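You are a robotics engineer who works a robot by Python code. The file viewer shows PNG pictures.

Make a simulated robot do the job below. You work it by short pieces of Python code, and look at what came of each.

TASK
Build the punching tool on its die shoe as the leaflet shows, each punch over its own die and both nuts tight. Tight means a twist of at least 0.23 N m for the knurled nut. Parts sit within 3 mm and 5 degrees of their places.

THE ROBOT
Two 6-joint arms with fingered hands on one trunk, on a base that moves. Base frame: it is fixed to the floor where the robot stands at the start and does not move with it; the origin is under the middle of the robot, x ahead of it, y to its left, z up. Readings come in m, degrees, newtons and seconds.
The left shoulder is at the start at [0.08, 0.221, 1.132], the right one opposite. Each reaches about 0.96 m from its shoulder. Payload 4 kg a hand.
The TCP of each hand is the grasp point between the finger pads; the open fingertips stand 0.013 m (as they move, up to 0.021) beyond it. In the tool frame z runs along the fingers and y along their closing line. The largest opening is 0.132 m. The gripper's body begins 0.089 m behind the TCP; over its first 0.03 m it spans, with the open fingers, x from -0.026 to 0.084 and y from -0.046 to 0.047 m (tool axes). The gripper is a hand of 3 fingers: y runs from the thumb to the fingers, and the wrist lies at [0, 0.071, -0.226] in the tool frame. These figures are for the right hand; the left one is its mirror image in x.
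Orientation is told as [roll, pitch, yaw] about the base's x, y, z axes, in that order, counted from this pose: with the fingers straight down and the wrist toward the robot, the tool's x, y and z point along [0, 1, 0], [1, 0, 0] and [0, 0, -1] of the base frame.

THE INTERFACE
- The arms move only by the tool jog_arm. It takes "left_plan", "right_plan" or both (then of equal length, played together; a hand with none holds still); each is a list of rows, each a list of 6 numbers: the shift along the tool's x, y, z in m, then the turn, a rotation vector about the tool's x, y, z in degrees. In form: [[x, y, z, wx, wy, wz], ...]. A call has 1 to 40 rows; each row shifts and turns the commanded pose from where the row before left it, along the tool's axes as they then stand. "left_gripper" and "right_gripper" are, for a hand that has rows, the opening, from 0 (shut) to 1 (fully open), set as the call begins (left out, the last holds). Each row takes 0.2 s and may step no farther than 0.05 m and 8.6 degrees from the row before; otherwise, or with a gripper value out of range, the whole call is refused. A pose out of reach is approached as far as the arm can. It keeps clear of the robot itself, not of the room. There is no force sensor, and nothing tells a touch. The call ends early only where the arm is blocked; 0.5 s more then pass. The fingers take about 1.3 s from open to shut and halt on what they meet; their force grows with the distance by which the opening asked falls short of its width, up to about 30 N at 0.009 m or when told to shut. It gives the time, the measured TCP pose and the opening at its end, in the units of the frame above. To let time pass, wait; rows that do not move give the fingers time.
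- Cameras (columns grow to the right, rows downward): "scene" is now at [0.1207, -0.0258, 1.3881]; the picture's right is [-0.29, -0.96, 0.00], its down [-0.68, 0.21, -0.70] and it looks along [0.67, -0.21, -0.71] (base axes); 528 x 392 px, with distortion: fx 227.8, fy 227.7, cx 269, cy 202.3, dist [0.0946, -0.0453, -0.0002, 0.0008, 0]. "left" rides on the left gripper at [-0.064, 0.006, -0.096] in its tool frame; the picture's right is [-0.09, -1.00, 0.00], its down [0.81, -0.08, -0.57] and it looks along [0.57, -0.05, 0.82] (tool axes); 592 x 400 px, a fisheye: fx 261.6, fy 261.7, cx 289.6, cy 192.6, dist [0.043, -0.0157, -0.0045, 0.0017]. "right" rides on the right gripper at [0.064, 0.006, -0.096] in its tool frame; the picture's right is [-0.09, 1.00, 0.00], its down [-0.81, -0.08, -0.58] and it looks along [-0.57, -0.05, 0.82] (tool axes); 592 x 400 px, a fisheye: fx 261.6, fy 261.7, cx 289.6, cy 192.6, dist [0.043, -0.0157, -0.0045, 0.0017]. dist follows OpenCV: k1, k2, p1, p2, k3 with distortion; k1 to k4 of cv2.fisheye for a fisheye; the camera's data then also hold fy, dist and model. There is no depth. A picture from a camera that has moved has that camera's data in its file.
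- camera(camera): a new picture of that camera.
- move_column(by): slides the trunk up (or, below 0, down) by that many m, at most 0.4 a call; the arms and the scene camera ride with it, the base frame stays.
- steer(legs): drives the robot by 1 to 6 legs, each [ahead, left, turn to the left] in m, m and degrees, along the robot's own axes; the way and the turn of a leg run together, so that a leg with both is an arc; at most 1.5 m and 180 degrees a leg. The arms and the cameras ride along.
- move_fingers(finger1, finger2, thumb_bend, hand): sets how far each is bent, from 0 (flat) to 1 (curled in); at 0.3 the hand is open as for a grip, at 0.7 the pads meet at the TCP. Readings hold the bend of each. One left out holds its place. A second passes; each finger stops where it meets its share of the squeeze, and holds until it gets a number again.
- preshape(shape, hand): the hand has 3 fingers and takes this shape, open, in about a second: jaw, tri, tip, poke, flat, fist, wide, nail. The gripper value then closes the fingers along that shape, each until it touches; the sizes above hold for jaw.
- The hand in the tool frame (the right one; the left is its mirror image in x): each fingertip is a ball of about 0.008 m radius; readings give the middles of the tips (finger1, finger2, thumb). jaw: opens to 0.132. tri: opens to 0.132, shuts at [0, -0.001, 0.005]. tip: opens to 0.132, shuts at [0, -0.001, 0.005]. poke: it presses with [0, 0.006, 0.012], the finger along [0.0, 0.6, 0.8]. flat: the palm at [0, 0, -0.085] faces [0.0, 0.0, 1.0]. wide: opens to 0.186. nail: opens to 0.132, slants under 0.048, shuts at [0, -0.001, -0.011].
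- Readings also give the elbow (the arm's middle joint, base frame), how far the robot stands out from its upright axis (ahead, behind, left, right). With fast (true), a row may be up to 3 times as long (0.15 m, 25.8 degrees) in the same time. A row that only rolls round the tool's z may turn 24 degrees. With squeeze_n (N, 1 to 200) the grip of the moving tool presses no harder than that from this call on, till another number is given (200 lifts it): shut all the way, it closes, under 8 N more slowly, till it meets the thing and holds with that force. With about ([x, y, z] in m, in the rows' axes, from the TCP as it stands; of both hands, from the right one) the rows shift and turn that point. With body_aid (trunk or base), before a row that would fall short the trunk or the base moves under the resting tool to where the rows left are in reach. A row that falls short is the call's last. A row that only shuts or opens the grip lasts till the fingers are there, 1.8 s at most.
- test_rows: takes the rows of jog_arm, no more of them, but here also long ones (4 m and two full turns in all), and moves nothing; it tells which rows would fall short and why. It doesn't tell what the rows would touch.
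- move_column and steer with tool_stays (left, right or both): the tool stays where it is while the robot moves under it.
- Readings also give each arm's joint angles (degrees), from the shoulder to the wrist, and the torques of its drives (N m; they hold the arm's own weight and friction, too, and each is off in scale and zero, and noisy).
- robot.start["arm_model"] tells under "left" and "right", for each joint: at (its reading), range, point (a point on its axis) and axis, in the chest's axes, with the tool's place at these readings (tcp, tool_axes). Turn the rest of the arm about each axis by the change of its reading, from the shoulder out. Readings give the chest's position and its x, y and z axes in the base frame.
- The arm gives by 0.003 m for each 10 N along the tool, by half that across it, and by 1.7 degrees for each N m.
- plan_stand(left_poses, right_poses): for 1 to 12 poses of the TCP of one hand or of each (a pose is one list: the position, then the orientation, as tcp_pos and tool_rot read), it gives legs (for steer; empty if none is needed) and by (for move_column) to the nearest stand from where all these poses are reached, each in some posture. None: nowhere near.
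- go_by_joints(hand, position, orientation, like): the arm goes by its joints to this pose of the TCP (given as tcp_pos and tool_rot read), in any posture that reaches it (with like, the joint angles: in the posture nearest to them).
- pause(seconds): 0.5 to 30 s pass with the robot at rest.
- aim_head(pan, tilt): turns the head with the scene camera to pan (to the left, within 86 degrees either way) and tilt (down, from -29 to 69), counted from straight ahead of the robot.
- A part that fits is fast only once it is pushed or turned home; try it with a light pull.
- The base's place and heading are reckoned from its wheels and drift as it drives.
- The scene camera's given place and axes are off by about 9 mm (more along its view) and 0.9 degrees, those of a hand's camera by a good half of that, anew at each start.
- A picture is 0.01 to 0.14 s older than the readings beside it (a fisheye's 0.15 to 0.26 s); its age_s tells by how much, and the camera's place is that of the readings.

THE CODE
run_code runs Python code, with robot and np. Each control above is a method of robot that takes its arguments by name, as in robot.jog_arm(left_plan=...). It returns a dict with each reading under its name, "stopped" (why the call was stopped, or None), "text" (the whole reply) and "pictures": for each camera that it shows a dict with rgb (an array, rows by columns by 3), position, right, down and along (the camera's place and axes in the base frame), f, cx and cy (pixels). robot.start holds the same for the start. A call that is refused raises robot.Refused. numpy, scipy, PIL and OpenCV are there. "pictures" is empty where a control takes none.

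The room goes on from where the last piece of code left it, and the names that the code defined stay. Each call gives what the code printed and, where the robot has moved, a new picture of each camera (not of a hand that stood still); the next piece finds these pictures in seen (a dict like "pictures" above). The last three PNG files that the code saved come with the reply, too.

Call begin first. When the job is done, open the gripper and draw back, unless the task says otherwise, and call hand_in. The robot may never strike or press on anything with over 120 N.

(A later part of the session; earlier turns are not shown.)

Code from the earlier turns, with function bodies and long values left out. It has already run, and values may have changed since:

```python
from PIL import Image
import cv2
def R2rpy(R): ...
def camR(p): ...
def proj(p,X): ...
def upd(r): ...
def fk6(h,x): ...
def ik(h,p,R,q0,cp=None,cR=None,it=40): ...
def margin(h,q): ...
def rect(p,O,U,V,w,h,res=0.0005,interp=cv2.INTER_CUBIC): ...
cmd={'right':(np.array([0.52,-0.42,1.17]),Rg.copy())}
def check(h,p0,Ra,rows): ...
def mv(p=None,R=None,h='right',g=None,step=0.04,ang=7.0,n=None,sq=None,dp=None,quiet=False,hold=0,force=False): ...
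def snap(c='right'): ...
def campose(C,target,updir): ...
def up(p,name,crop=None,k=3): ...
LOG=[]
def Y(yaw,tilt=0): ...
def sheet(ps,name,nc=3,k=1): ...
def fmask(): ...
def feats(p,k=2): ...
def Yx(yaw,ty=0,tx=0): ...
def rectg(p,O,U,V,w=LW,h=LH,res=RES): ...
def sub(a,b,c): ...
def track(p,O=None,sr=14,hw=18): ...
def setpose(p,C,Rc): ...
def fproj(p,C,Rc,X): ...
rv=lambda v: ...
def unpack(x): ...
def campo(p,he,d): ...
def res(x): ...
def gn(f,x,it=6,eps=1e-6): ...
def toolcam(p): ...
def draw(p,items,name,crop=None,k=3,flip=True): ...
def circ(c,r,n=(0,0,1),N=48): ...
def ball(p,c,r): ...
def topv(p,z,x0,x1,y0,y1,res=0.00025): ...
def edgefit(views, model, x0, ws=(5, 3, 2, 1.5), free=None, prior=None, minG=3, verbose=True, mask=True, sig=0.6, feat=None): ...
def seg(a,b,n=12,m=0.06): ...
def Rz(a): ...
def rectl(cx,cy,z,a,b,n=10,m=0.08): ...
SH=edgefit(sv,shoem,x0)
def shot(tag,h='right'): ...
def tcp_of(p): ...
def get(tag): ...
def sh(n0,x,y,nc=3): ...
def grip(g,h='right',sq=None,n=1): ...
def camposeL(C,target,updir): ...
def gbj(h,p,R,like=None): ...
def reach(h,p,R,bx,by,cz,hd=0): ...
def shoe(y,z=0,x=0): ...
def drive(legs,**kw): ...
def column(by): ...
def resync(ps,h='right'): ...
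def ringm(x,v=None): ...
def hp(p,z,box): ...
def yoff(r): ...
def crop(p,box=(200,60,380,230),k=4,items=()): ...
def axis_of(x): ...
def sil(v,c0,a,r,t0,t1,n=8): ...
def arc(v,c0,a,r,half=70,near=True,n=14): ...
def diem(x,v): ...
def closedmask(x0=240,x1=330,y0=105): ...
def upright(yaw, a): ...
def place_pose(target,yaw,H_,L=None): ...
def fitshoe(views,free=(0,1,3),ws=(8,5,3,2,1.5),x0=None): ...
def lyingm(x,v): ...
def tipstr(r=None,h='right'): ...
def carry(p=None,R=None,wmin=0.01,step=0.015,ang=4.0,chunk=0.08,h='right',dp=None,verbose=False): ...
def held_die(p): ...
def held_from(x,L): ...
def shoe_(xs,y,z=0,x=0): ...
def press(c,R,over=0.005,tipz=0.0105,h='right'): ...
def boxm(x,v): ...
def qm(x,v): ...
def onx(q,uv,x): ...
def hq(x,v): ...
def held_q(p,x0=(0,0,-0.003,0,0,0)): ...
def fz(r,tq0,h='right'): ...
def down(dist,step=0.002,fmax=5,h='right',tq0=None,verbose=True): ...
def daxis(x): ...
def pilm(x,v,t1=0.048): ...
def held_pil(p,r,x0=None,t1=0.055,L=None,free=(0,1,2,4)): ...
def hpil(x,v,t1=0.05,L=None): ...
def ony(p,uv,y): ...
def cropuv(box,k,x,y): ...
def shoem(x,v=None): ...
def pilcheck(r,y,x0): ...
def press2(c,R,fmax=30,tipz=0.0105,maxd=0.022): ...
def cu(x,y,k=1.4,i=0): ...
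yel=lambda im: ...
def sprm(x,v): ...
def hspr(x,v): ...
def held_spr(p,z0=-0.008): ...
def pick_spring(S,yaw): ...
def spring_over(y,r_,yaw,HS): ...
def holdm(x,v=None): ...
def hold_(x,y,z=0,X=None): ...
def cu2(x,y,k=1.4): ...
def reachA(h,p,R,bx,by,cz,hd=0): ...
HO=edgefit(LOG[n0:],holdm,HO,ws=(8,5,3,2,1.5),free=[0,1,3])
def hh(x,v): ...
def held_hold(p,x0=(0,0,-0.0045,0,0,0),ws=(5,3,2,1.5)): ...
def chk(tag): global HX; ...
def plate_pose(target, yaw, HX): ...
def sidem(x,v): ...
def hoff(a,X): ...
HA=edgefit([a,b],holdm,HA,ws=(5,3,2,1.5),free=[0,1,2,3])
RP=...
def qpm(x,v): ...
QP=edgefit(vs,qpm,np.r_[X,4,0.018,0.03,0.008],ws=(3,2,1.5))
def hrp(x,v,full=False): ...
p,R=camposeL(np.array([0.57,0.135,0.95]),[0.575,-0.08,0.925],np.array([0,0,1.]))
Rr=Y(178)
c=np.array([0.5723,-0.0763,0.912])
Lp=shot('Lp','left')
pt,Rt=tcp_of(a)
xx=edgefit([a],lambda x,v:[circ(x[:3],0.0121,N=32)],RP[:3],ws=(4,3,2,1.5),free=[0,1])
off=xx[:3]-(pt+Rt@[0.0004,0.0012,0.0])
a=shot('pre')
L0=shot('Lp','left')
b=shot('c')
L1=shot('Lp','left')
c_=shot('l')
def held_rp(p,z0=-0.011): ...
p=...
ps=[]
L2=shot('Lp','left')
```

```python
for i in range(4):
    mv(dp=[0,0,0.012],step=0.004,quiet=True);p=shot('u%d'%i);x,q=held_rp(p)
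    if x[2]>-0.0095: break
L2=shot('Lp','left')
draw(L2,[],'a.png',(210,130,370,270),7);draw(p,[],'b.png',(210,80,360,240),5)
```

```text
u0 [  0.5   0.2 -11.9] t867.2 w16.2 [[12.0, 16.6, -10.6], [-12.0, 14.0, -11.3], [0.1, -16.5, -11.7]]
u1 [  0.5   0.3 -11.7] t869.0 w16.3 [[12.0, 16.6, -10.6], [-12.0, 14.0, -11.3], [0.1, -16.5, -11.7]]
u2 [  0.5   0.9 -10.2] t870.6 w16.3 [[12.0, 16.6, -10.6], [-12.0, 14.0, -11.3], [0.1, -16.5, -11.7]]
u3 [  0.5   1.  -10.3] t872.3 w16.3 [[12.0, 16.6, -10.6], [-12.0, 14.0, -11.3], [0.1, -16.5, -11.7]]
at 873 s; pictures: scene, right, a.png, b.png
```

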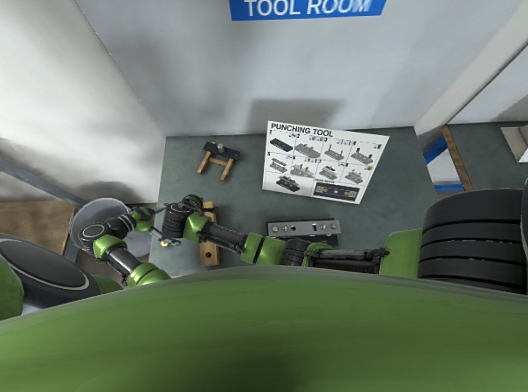

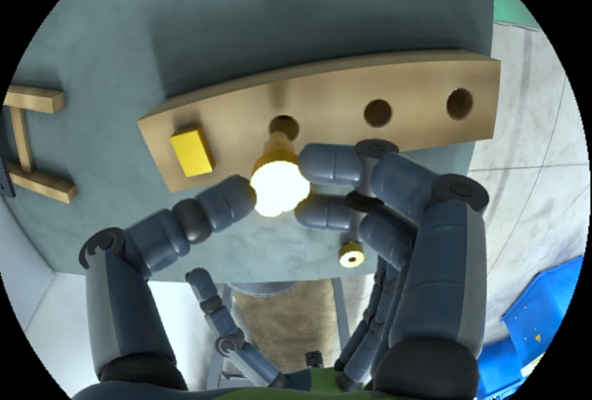

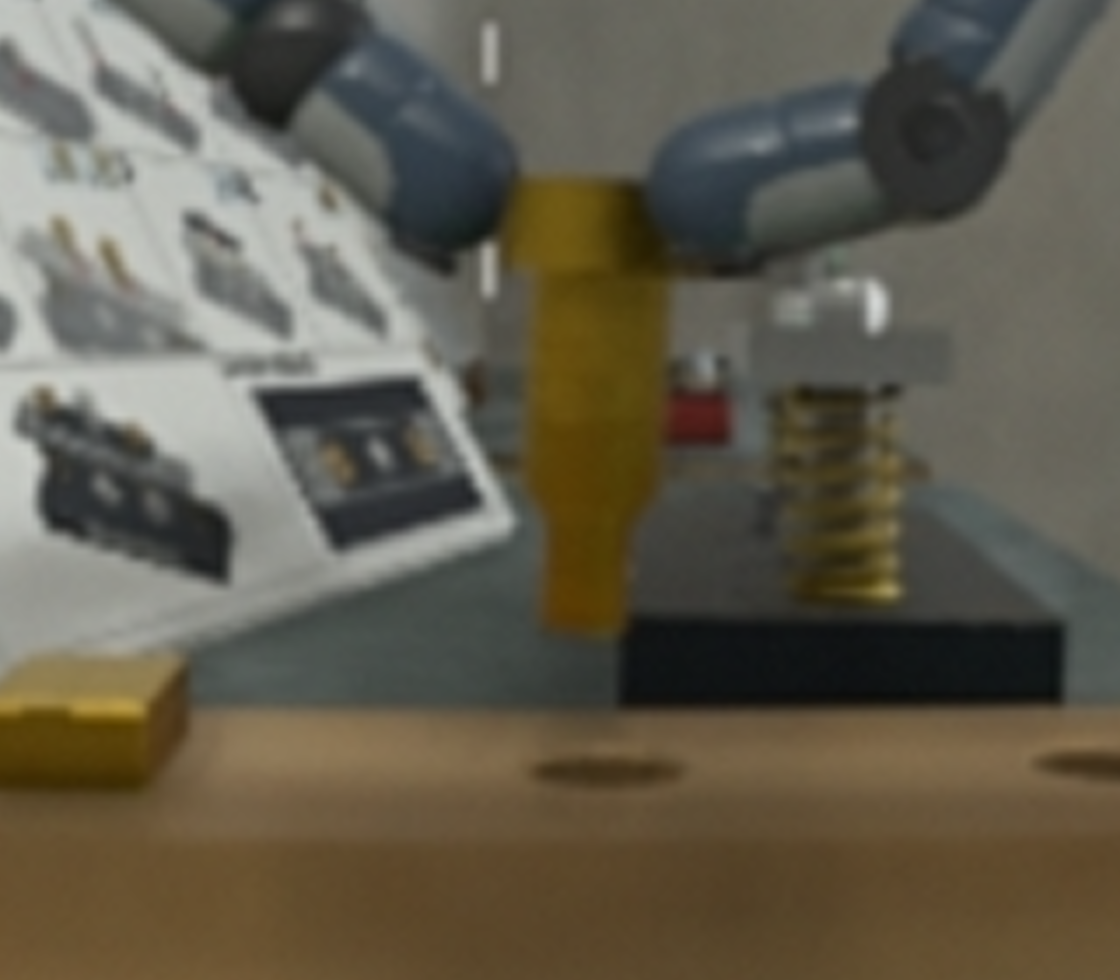

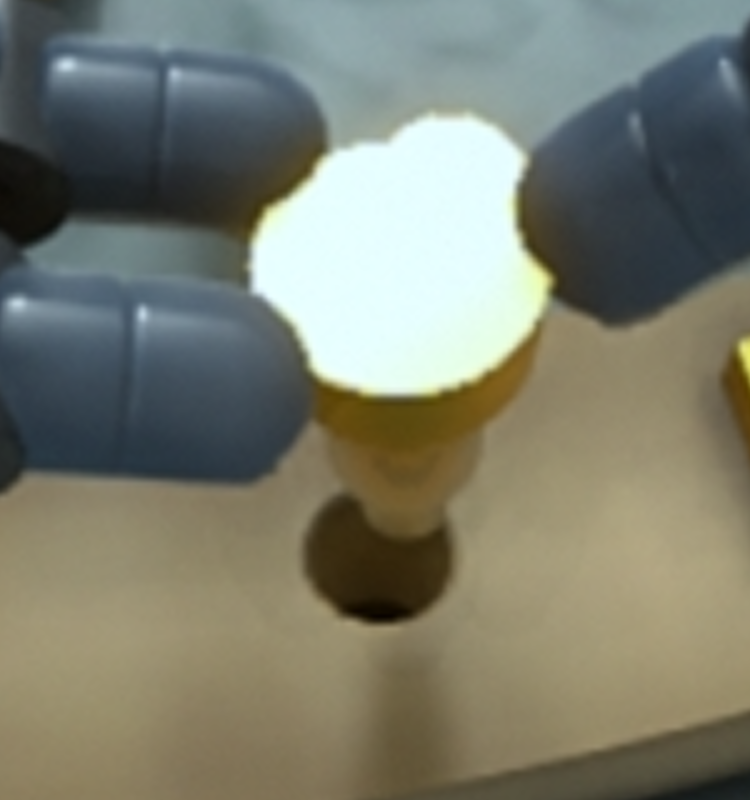

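```python
import inspect
print(cmd['right'][0], R2rpy(cmd['right'][1]))
print(cmd['left'][0], R2rpy(cmd['left'][1]))
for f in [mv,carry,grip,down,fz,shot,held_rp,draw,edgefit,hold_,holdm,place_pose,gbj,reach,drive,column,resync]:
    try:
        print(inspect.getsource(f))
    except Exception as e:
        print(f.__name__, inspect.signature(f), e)
```

```text
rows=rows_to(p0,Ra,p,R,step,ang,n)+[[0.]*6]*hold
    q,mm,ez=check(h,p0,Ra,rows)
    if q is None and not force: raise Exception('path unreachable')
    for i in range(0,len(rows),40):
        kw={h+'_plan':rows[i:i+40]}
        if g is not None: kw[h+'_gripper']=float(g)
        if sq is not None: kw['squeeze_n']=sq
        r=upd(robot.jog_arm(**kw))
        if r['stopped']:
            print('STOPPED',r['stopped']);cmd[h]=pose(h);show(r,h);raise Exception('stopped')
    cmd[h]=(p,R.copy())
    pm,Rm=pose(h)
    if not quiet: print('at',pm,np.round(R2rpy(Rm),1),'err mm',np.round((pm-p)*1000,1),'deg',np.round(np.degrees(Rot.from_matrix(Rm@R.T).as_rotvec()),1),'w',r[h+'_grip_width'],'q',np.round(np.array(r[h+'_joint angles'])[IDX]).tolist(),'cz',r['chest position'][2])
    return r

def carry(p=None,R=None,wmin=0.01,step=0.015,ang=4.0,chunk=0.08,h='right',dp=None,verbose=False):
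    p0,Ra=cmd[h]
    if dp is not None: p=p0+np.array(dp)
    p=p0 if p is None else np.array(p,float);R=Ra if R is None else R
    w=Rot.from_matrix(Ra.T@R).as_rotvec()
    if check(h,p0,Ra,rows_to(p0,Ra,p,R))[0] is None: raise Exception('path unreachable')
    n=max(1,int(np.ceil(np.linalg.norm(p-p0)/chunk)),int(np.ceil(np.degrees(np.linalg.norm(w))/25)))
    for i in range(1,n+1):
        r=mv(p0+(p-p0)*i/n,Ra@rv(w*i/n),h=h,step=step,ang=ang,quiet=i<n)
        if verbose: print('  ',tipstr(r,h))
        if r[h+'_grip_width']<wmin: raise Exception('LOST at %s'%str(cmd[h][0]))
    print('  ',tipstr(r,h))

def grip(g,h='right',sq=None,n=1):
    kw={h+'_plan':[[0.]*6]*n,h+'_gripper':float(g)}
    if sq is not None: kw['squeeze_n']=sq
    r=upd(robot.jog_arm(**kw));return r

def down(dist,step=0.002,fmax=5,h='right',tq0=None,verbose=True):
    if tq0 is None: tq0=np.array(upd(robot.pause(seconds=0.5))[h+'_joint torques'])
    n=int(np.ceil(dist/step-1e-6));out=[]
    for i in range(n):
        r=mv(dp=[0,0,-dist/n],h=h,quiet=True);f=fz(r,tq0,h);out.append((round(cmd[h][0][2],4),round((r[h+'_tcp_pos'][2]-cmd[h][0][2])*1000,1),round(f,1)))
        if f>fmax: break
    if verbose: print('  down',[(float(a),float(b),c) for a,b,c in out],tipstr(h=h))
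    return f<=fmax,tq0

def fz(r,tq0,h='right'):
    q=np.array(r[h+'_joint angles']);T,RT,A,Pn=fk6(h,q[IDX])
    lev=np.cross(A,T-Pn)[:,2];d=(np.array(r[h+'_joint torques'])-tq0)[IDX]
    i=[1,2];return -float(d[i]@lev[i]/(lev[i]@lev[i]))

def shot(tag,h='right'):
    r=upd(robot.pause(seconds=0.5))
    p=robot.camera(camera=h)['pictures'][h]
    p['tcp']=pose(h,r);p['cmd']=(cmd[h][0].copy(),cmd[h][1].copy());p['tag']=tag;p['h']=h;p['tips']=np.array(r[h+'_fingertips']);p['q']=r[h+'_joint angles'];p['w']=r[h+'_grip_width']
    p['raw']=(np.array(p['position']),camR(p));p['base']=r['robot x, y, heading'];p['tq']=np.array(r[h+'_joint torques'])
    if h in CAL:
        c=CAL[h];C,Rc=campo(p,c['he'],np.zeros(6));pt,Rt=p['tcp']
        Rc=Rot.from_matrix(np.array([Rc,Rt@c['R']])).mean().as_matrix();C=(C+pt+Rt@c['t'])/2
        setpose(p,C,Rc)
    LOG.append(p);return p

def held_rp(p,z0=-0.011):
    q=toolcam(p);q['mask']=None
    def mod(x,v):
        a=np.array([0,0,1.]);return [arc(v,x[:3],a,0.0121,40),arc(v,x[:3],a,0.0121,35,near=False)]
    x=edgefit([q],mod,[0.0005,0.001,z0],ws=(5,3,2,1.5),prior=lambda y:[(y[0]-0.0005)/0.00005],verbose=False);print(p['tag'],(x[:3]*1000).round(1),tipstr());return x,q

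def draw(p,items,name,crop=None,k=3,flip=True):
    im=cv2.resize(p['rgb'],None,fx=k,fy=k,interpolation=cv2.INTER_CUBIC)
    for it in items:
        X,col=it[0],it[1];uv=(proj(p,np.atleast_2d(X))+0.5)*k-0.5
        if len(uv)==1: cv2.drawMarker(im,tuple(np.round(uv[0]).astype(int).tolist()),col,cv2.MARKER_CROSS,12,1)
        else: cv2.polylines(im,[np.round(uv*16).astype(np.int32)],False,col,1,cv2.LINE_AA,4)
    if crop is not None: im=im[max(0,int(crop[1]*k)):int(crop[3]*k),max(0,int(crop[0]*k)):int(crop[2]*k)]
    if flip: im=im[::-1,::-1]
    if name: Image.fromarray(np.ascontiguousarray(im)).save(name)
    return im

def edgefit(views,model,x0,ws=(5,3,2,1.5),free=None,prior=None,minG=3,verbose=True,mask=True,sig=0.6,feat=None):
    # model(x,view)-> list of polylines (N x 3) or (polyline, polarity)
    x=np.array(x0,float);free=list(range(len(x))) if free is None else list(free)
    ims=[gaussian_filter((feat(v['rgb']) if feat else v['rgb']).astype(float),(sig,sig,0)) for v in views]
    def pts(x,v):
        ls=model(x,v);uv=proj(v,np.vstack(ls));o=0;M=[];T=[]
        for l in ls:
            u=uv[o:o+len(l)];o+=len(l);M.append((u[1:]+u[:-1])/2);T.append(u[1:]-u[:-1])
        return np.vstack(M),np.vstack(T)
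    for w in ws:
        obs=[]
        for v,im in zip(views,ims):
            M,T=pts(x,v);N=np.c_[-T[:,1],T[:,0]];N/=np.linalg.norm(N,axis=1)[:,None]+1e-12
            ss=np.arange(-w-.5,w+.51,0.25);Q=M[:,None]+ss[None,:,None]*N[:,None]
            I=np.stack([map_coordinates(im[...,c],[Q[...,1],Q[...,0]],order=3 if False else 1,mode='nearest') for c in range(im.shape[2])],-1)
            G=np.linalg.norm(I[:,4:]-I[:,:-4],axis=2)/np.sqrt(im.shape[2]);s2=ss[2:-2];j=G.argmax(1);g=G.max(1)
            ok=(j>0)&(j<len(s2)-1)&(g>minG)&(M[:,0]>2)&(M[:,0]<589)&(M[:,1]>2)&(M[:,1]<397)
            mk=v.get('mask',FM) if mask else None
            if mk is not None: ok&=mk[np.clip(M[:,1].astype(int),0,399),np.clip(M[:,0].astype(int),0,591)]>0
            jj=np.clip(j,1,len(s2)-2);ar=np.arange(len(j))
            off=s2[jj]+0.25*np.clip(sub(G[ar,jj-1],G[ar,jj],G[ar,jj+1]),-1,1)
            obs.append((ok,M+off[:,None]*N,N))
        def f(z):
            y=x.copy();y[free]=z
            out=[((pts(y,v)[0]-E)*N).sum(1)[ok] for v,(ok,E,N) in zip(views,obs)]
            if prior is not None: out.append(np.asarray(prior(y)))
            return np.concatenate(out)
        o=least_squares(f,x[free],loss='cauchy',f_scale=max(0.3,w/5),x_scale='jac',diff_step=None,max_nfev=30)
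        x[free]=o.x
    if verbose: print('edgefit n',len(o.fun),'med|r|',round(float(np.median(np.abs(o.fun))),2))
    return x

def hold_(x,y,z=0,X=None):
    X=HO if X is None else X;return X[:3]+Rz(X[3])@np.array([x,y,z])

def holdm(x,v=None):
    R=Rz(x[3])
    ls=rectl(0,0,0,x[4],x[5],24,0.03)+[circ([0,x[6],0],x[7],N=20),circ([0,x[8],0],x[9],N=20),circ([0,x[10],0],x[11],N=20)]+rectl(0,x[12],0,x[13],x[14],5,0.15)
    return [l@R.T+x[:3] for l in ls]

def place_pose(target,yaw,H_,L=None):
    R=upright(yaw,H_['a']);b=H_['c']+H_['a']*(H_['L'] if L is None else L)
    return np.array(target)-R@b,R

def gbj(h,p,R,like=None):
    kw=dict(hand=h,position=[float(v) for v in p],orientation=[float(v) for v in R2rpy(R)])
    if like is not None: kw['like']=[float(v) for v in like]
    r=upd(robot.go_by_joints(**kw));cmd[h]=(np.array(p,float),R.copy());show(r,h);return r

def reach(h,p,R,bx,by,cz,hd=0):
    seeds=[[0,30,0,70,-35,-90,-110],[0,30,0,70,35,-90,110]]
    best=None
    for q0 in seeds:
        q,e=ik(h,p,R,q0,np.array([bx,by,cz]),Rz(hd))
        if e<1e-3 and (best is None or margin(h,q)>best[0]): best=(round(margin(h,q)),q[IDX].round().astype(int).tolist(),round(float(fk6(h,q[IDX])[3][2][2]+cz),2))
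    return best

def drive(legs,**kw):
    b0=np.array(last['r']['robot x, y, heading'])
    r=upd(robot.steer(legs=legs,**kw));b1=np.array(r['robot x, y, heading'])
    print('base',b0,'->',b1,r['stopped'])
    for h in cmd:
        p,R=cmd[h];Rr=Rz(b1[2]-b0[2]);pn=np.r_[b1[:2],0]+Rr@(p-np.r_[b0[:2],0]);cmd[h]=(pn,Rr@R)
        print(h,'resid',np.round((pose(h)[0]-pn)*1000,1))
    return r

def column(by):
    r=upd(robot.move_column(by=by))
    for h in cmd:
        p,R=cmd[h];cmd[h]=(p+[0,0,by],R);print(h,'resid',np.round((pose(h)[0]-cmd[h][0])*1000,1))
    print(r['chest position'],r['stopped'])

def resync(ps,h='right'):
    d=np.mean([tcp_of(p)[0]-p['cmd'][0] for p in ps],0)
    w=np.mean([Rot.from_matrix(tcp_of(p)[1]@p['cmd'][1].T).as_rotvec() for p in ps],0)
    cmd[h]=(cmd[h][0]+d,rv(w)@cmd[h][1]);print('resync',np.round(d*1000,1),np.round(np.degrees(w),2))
at 873 s; pictures: none, as the robot has not moved
```

```python
print(HO,HA,QP,RP,SH)
p=shot('rpA');x,q=held_rp(p)
draw(q,[(circ(x[:3],0.012),(255,0,0))],'a.png',k=2)
```

```text
[  0.8331  -0.0988   0.8856 -24.1927   0.0501   0.2642   0.1073   0.0107  -0.1073   0.0086   0.0391   0.0084  -0.04     0.0258   0.0125] [ 0.5074 -0.4497  0.9513 -2.7611  0.0501  0.2642  0.1073  0.0107 -0.1073  0.0086  0.0391  0.0084 -0.04    0.0258  0.0125] [ 0.6311 -0.0737  0.9103  3.7993  0.0199  0.0301  0.0095] [ 0.5706 -0.0778  0.9103  0.0123  0.0097] [ 0.5069 -0.4483  0.8807 -2.2479  0.1088  0.2796  0.108   0.0109  0.0399  0.0136 -0.0394  0.0345  0.0227 -0.1075  0.0083]
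rpA [  0.5   1.  -10.4] t873.3 w15.8 [[12.0, 16.6, -10.6], [-12.0, 14.0, -11.3], [0.1, -16.5, -11.7]]
at 873 s; pictures: scene, a.png
```

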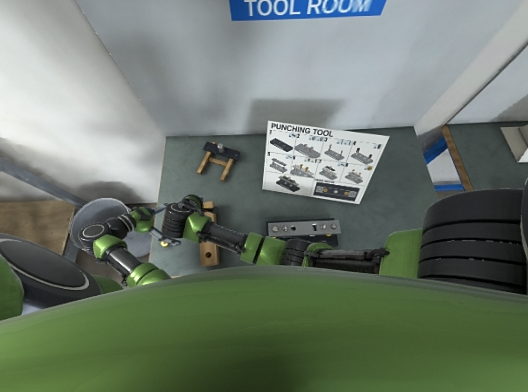

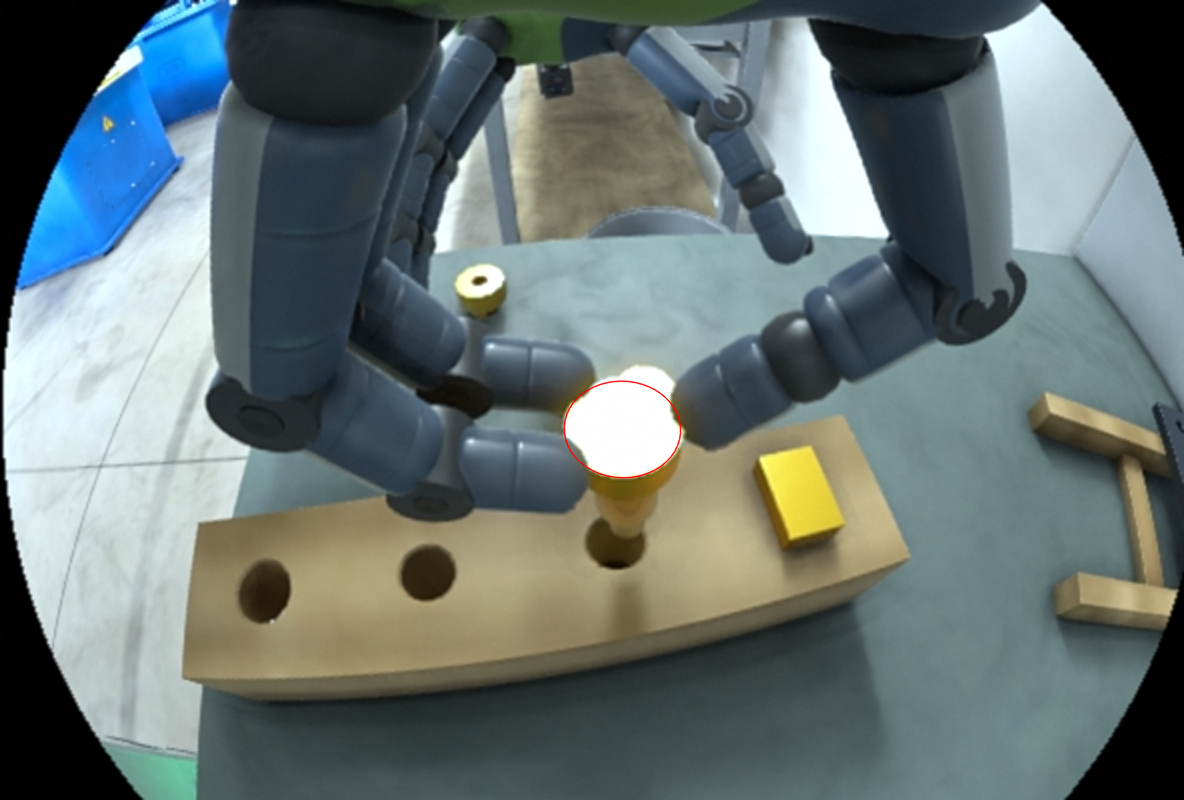

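```python
ls=[p for p in LOG if p['h']=='left'];print([p['tag'] for p in ls][-5:])
p2=shot('side2','left')
def cr(p):
    uv=proj(p,np.atleast_2d(cmd['right'][0]))[0];u,v=int(uv[0]),int(uv[1]);return draw(p,[],None,(u-70,v-100,u+70,v+60),5)
ims=[cr(ls[-1]),cr(p2)]
Image.fromarray(np.hstack(ims)).save('a.png')
print([ (p['tag'],p['tips'].round(4).tolist(),p['w']) for p in LOG[-10:] if p['h']=='right'])
```

```text
['Lp', 'Lp', 'Lp', 'Lp', 'Lp']
[('w2', [[0.012, 0.0166, -0.0106], [-0.012, 0.014, -0.0113], [0.0001, -0.0165, -0.0117]], 0.0163), ('w3', [[0.012, 0.0166, -0.0106], [-0.012, 0.014, -0.0113], [0.0001, -0.0165, -0.0117]], 0.0163), ('u0', [[0.012, 0.0166, -0.0106], [-0.012, 0.014, -0.0113], [0.0001, -0.0165, -0.0117]], 0.0162), ('u1', [[0.012, 0.0166, -0.0106], [-0.012, 0.014, -0.0113], [0.0001, -0.0165, -0.0117]], 0.0163), ('u2', [[0.012, 0.0166, -0.0106], [-0.012, 0.014, -0.0113], [0.0001, -0.0165, -0.0117]], 0.0163), ('u3', [[0.012, 0.0166, -0.0106], [-0.012, 0.014, -0.0113], [0.0001, -0.0165, -0.0117]], 0.0163), ('rpA', [[0.012, 0.0166, -0.0106], [-0.012, 0.014, -0.0113], [0.0001, -0.0165, -0.0117]], 0.0158)]
at 874 s; pictures: scene, a.png
```

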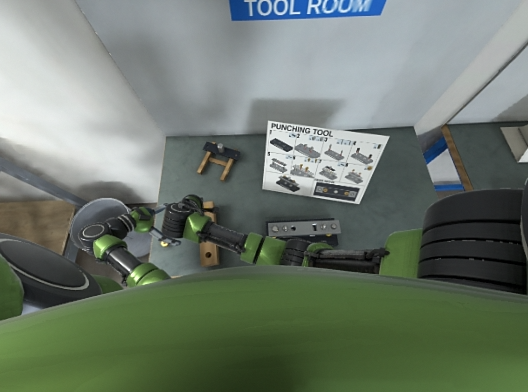

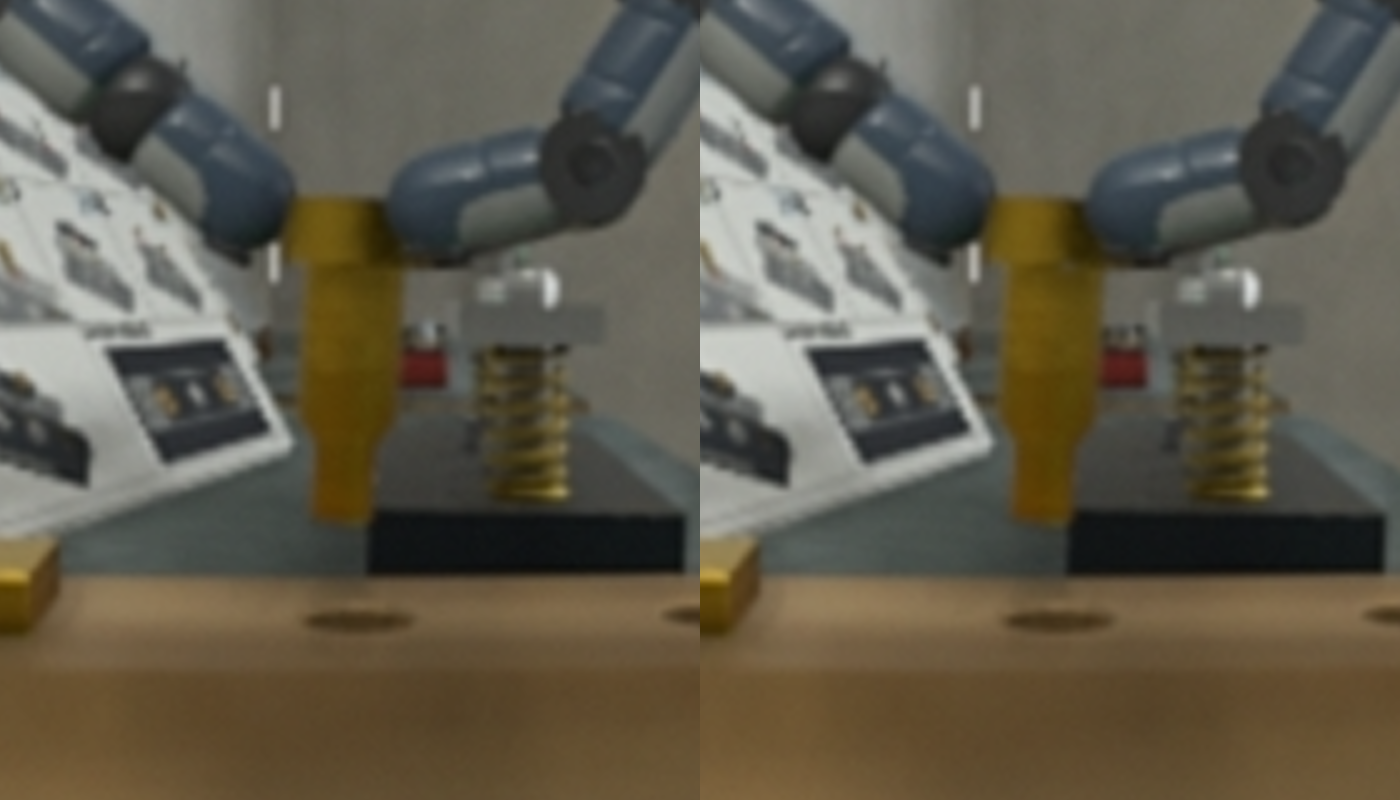

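```python
carry([0.5724,-0.0762,1.0],Y(178),wmin=0.013,step=0.006,chunk=0.05)
p=shot('rpB');x,q=held_rp(p)
p2=shot('side3','left')
Image.fromarray(np.hstack([cr(p2),cv2.resize(crop(q,(220,120,340,257),6,[(circ(x[:3],0.012),(255,0,0))]),(700,800))])).save('a.png')
```

```text
at [ 0.5723 -0.0768  0.9993] [  0.1   0.1 177.9] err mm [-0.1 -0.6 -0.7] deg [-0.1 -0.1 -0.1] w 0.0158 q [-65.0, 15.0, 86.0, -37.0, -84.0, -115.0] cz 1.5523
   t876.0 w15.8 [[12.0, 16.6, -10.6], [-12.0, 14.0, -11.3], [0.1, -16.5, -11.7]]
rpB [  0.5   0.2 -11.6] t876.5 w15.8 [[12.0, 16.6, -10.6], [-12.0, 14.0, -11.3], [0.1, -16.5, -11.7]]
at 877 s; pictures: scene, right, a.png
```

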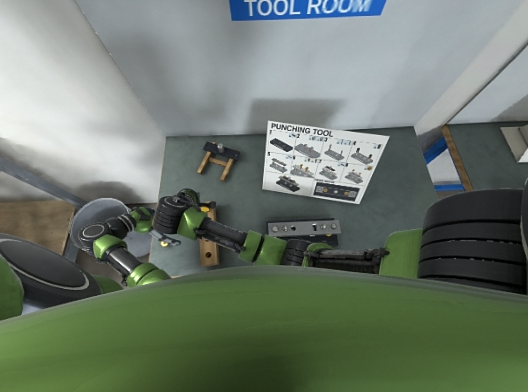

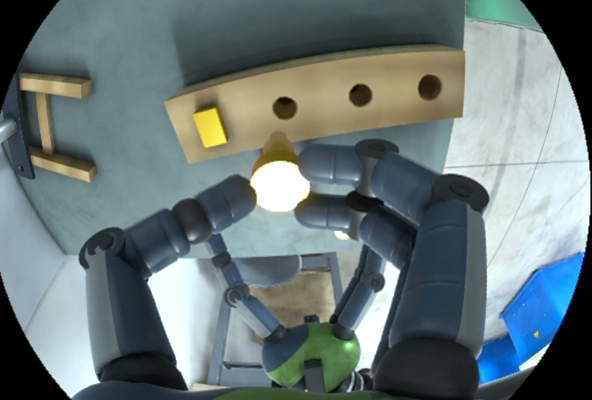

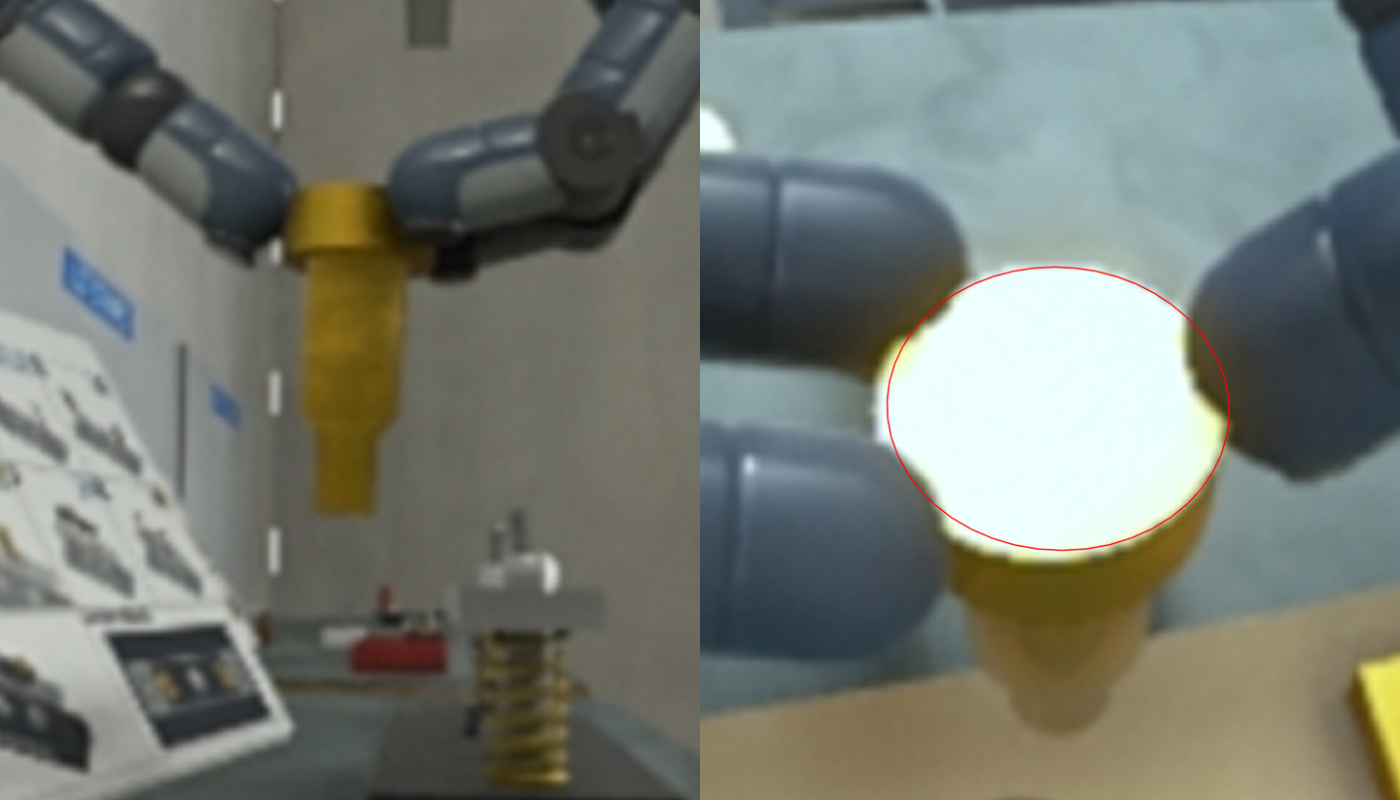

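```python
T=hold_(0,0.04,0,HA);print(T)
carry([0.5724,-0.0762,1.04],Y(178),wmin=0.013,step=0.006,chunk=0.05)
carry([T[0],T[1],1.04],Y(178),wmin=0.013,step=0.008,chunk=0.12,verbose=True)
p=shot('rpC');x,q=held_rp(p)
draw(p,[(l,(255,0,0)) for l in holdm(HA)],'a.png',k=2)
```

```text
[ 0.5094 -0.4097  0.9513]
at [ 0.5713 -0.0771  1.0396] [  0.1   0.1 177.9] err mm [-1.1 -0.9 -0.4] deg [-0.1 -0.1 -0.1] w 0.0157 q [-65.0, 16.0, 92.0, -36.0, -89.0, -119.0] cz 1.5523
   t878.9 w15.7 [[12.0, 16.6, -10.6], [-12.0, 14.0, -11.3], [0.1, -16.5, -11.7]]
   t882.3 w15.7 [[12.0, 16.6, -10.6], [-12.0, 14.0, -11.3], [0.1, -16.5, -11.7]]
   t885.8 w15.7 [[12.0, 16.6, -10.6], [-12.0, 14.0, -11.3], [0.1, -16.5, -11.7]]
at [ 0.5104 -0.4117  1.0405] [  0.1   0.1 177.8] err mm [ 1.  -2.   0.5] deg [-0.1 -0.1 -0.2] w 0.0157 q [-34.0, -32.0, 137.0, -24.0, -72.0, -144.0] cz 1.5516
   t889.4 w15.7 [[12.0, 16.6, -10.6], [-12.0, 14.0, -11.3], [0.1, -16.5, -11.7]]
   t889.4 w15.7 [[12.0, 16.6, -10.6], [-12.0, 14.0, -11.3], [0.1, -16.5, -11.7]]
rpC [  0.5   0.9 -10.7] t889.9 w15.7 [[12.0, 16.6, -10.6], [-12.0, 14.0, -11.3], [0.1, -16.5, -11.7]]
at 890 s; pictures: scene, right, a.png
```

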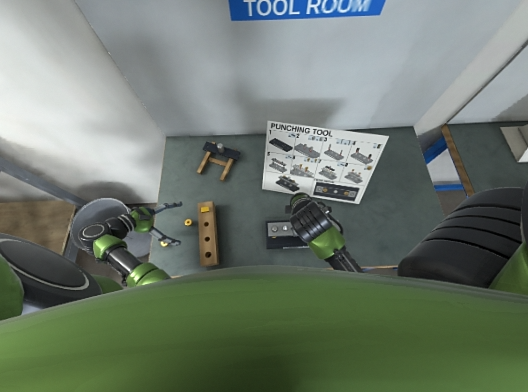

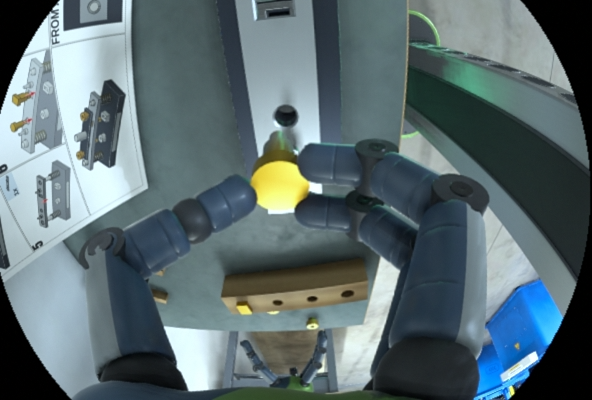

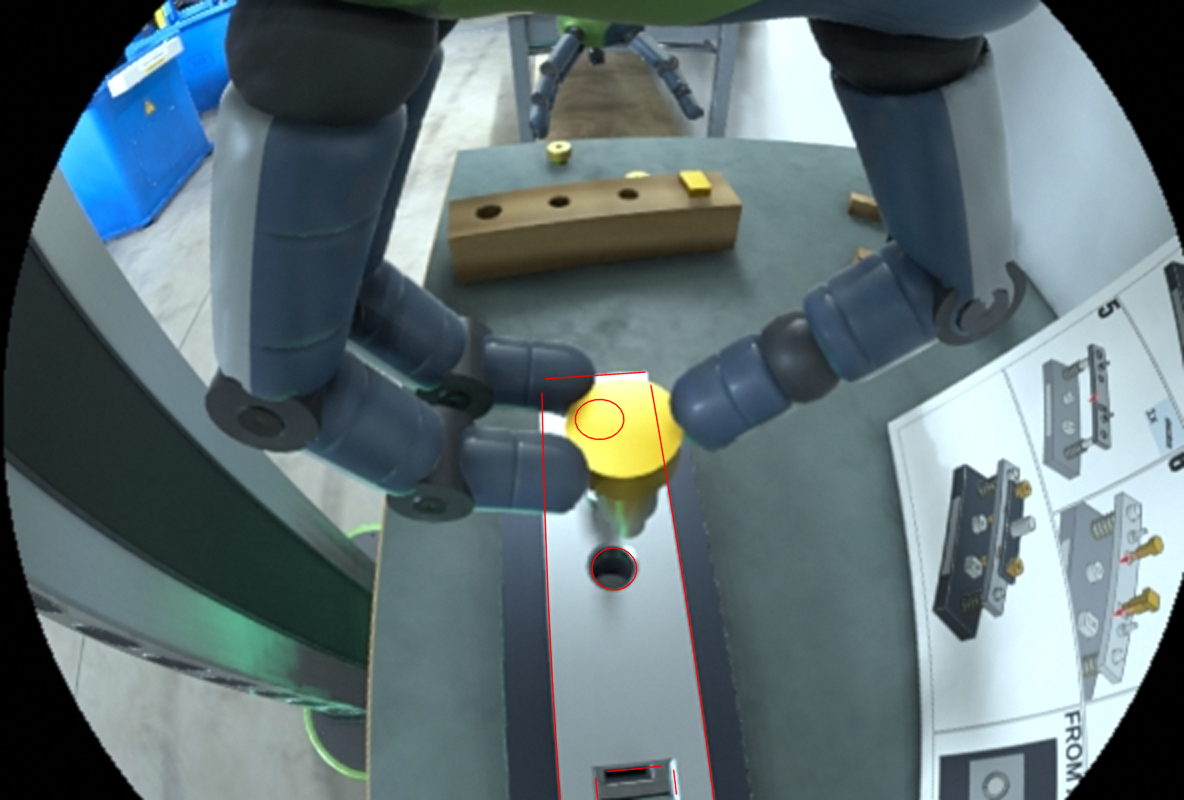

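```python
pB=get('rpB');qB=toolcam(pB);qB['mask']=None
s3=get('side3');pt,Rt=tcp_of(pB)
qL=dict(s3);setpose(qL,Rt.T@(s3['position']-pt),Rt.T@camR(s3));qL['mask']=None
def pmod(x,v):
    c=x[:3].copy();a=axis_of(x[3:5])
    if v is qL:
        c=c+[0,x[9],x[10]]
        return sil(v,c,a,x[5],0.014,0.033,8)+sil(v,c,a,x[6],x[7]-0.011,x[7]-0.002,4)+[arc(v,c+a*x[7],a,x[6],50,n=4),arc(v,c,a,0.012,30,n=5),arc(v,c+a*0.010,a,0.012,40,n=5)]
    return [arc(v,c,a,0.012,40),arc(v,c,a,0.012,25,near=False),arc(v,c+a*0.010,a,0.012,50),arc(v,c+a*x[7],a,x[6],80)]+sil(v,c,a,x[5],0.022,0.033,4)
x0=[0.0005,0.0007,-0.011,0,-0.03,0.0078,0.005,0.0525,0,0,0]
xp=edgefit([qB,qL],pmod,x0,ws=(4,3,2,1.5),free=[0,1,2,3,4,5,6,7,9,10],prior=lambda y:[(y[0]-0.0005)/0.0002],minG=2)
print((xp*1000).round(1))
a=crop(qB,(220,110,340,230),6,[(l,(255,0,0)) for l in pmod(xp,qB)])
uv=proj(qL,np.zeros((1,3)))[0].astype(int);b=crop(qL,(uv[0]-60,uv[1]-85,uv[0]+60,uv[1]+35),6,[(l,(255,0,0)) for l in pmod(xp,qL)])
Image.fromarray(np.hstack([a,b])).save('a.png')
```

```text
edgefit n 97 med|r| 0.17
[  1.9   1.  -13.1 -23.6 -51.5   7.8   5.   51.4   0.    0.9  -2.9]
at 890 s; pictures: a.png
```

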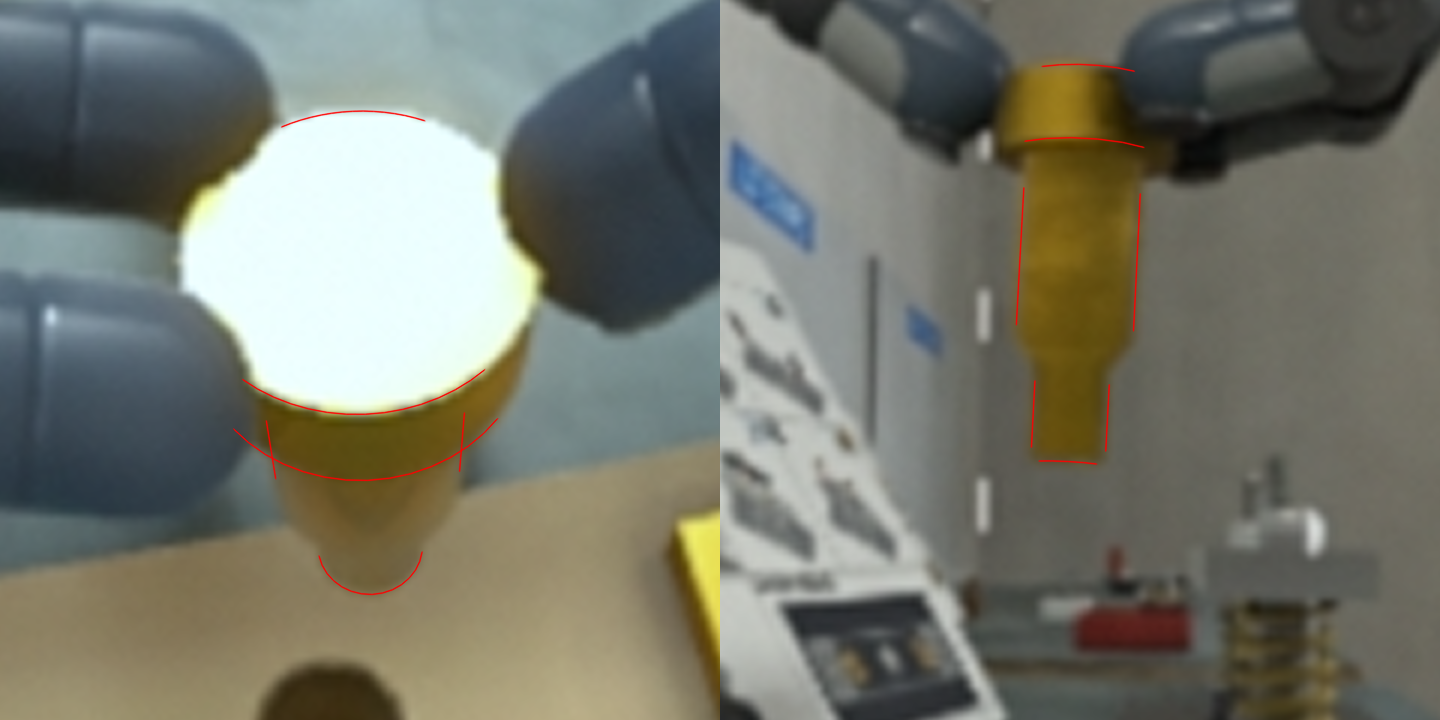

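```python
x0=xp.copy();x0[:3]=[0.0005,0.0009,-0.011]
def pmod2(x,v):
    l=pmod(x,v);return l if v is qL else l[2:]
xp2=edgefit([qB,qL],pmod2,x0,ws=(4,3,2,1.5),free=[3,4,5,6,7,9,10],minG=2);print((xp2*1000).round(1))
HP=dict(c=xp2[:3],a=axis_of(xp2[3:5]),L=0.0515)
pC=get('rpC')
HA2=edgefit([dict(pC,mask=closedmask())],lambda x,v:holdm(x)[:],HA,ws=(3,2,1.5),free=[0,1,3]);print(HA2[:4]-HA[:4])
T=hold_(0,0.0395,0,HA2)
pp,RR=place_pose(T+[0,0,0.008],178,HP);print(pp,R2rpy(RR))
carry(pp,RR,wmin=0.013,step=0.005,ang=1)
p=shot('rpD');pt,Rt=tcp_of(p);tip=pt+Rt@(HP['c']+HP['a']*HP['L']);print('tip-T',(tip-T)*1000)
draw(p,[(l,(255,0,0)) for l in holdm(HA2)]+[(circ(tip,0.005),(0,255,0))],'a.png',(200,60,380,230),k=6)
```

```text
edgefit n 67 med|r| 0.23
[  0.5   0.9 -11.   -9.9 -49.9   7.8   4.9  51.1   0.    1.1  -4.8]
edgefit n 25 med|r| 0.21
[-0.0006  0.0006  0.     -0.5165]
[ 0.5095 -0.4093  0.9998] [  0.5686  -2.8581 177.9858]
at [ 0.5111 -0.411   0.9993] [  0.6  -2.7 178. ] err mm [ 1.6 -1.7 -0.5] deg [-0.  -0.2  0. ] w 0.0157 q [-33.0, -31.0, 130.0, -22.0, -69.0, -143.0] cz 1.5516
   t893.0 w15.7 [[12.6, 17.0, -11.0], [-12.3, 13.0, -11.6], [0.4, -17.5, -12.4]]
tip-T [ 1.693  -2.5304  7.6212]
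at 894 s; pictures: scene, right, a.png
```

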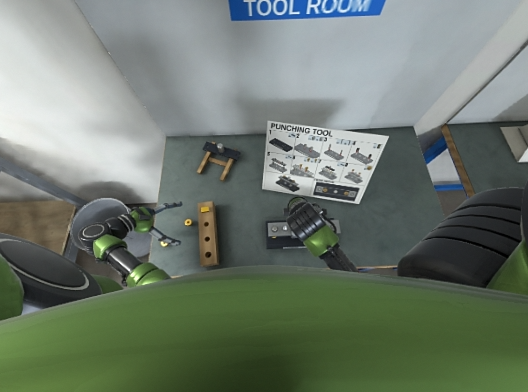

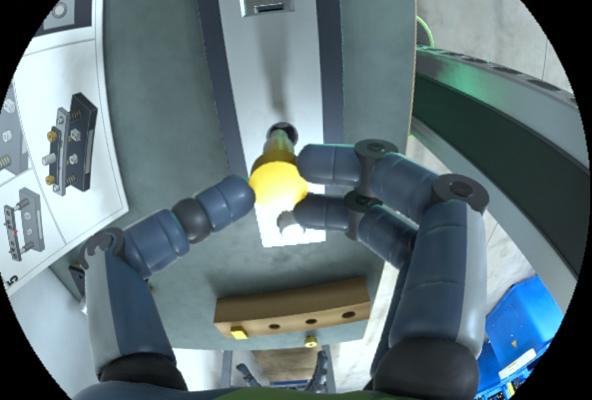

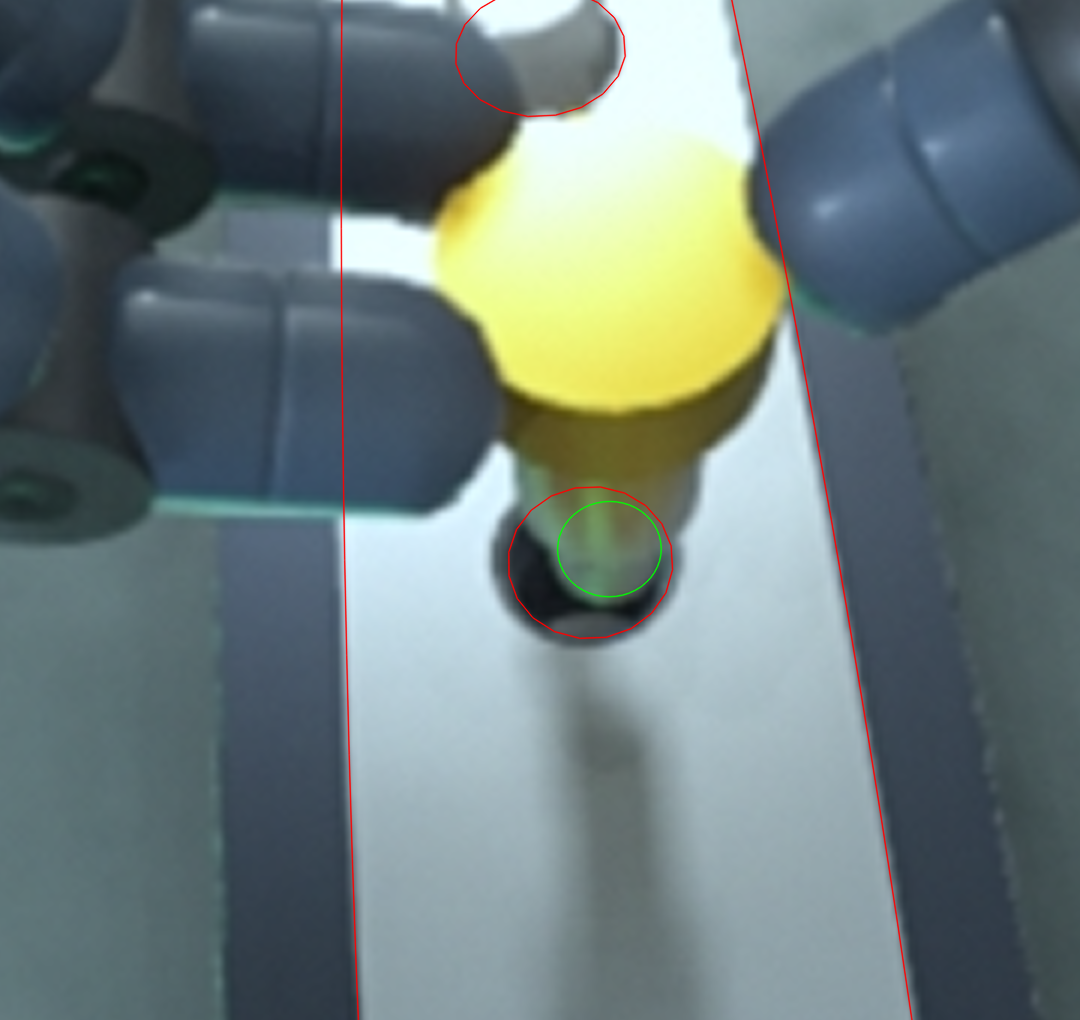

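```python
mv(dp=[-0.0023,0.0023,0],step=0.002)
p=shot('rpE');pt,Rt=tcp_of(p);tip=pt+Rt@(HP['c']+HP['a']*HP['L']);print('tip-T',(tip-T)*1000)
a=draw(p,[(l,(255,0,0)) for l in holdm(HA2)]+[(circ(tip,0.005),(0,255,0))],None,(220,90,340,230),k=6)
ok,tq=down(0.016,0.004,fmax=4)
p=shot('rpF');pt,Rt=tcp_of(p);tip=pt+Rt@(HP['c']+HP['a']*HP['L']);print('tip-T',(tip-T)*1000)
b=draw(p,[(l,(255,0,0)) for l in holdm(HA2)]+[(circ(tip,0.005),(0,255,0))],None,(220,90,340,230),k=6)
Image.fromarray(np.hstack([a,b])).save('a.png')
```

```text
at [ 0.5087 -0.4101  1.0002] [  0.6  -2.7 178. ] err mm [ 1.5 -3.1  0.4] deg [-0.  -0.2  0. ] w 0.0157 q [-34.0, -31.0, 130.0, -23.0, -69.0, -142.0] cz 1.5516
tip-T [-1.0673 -0.8931  8.4663]
  down [(0.9958, 0.8, 0.1), (0.9918, 2.7, 0.7), (0.9878, 1.0, 0.6), (0.9838, 2.3, 0.9)] t898.0 w15.5 [[11.7, 17.4, -10.2], [-12.3, 13.0, -11.6], [-0.1, -17.4, -11.8]]
tip-T [ 0.1647 -0.3582 -7.3408]
at 899 s; pictures: scene, right, a.png
```

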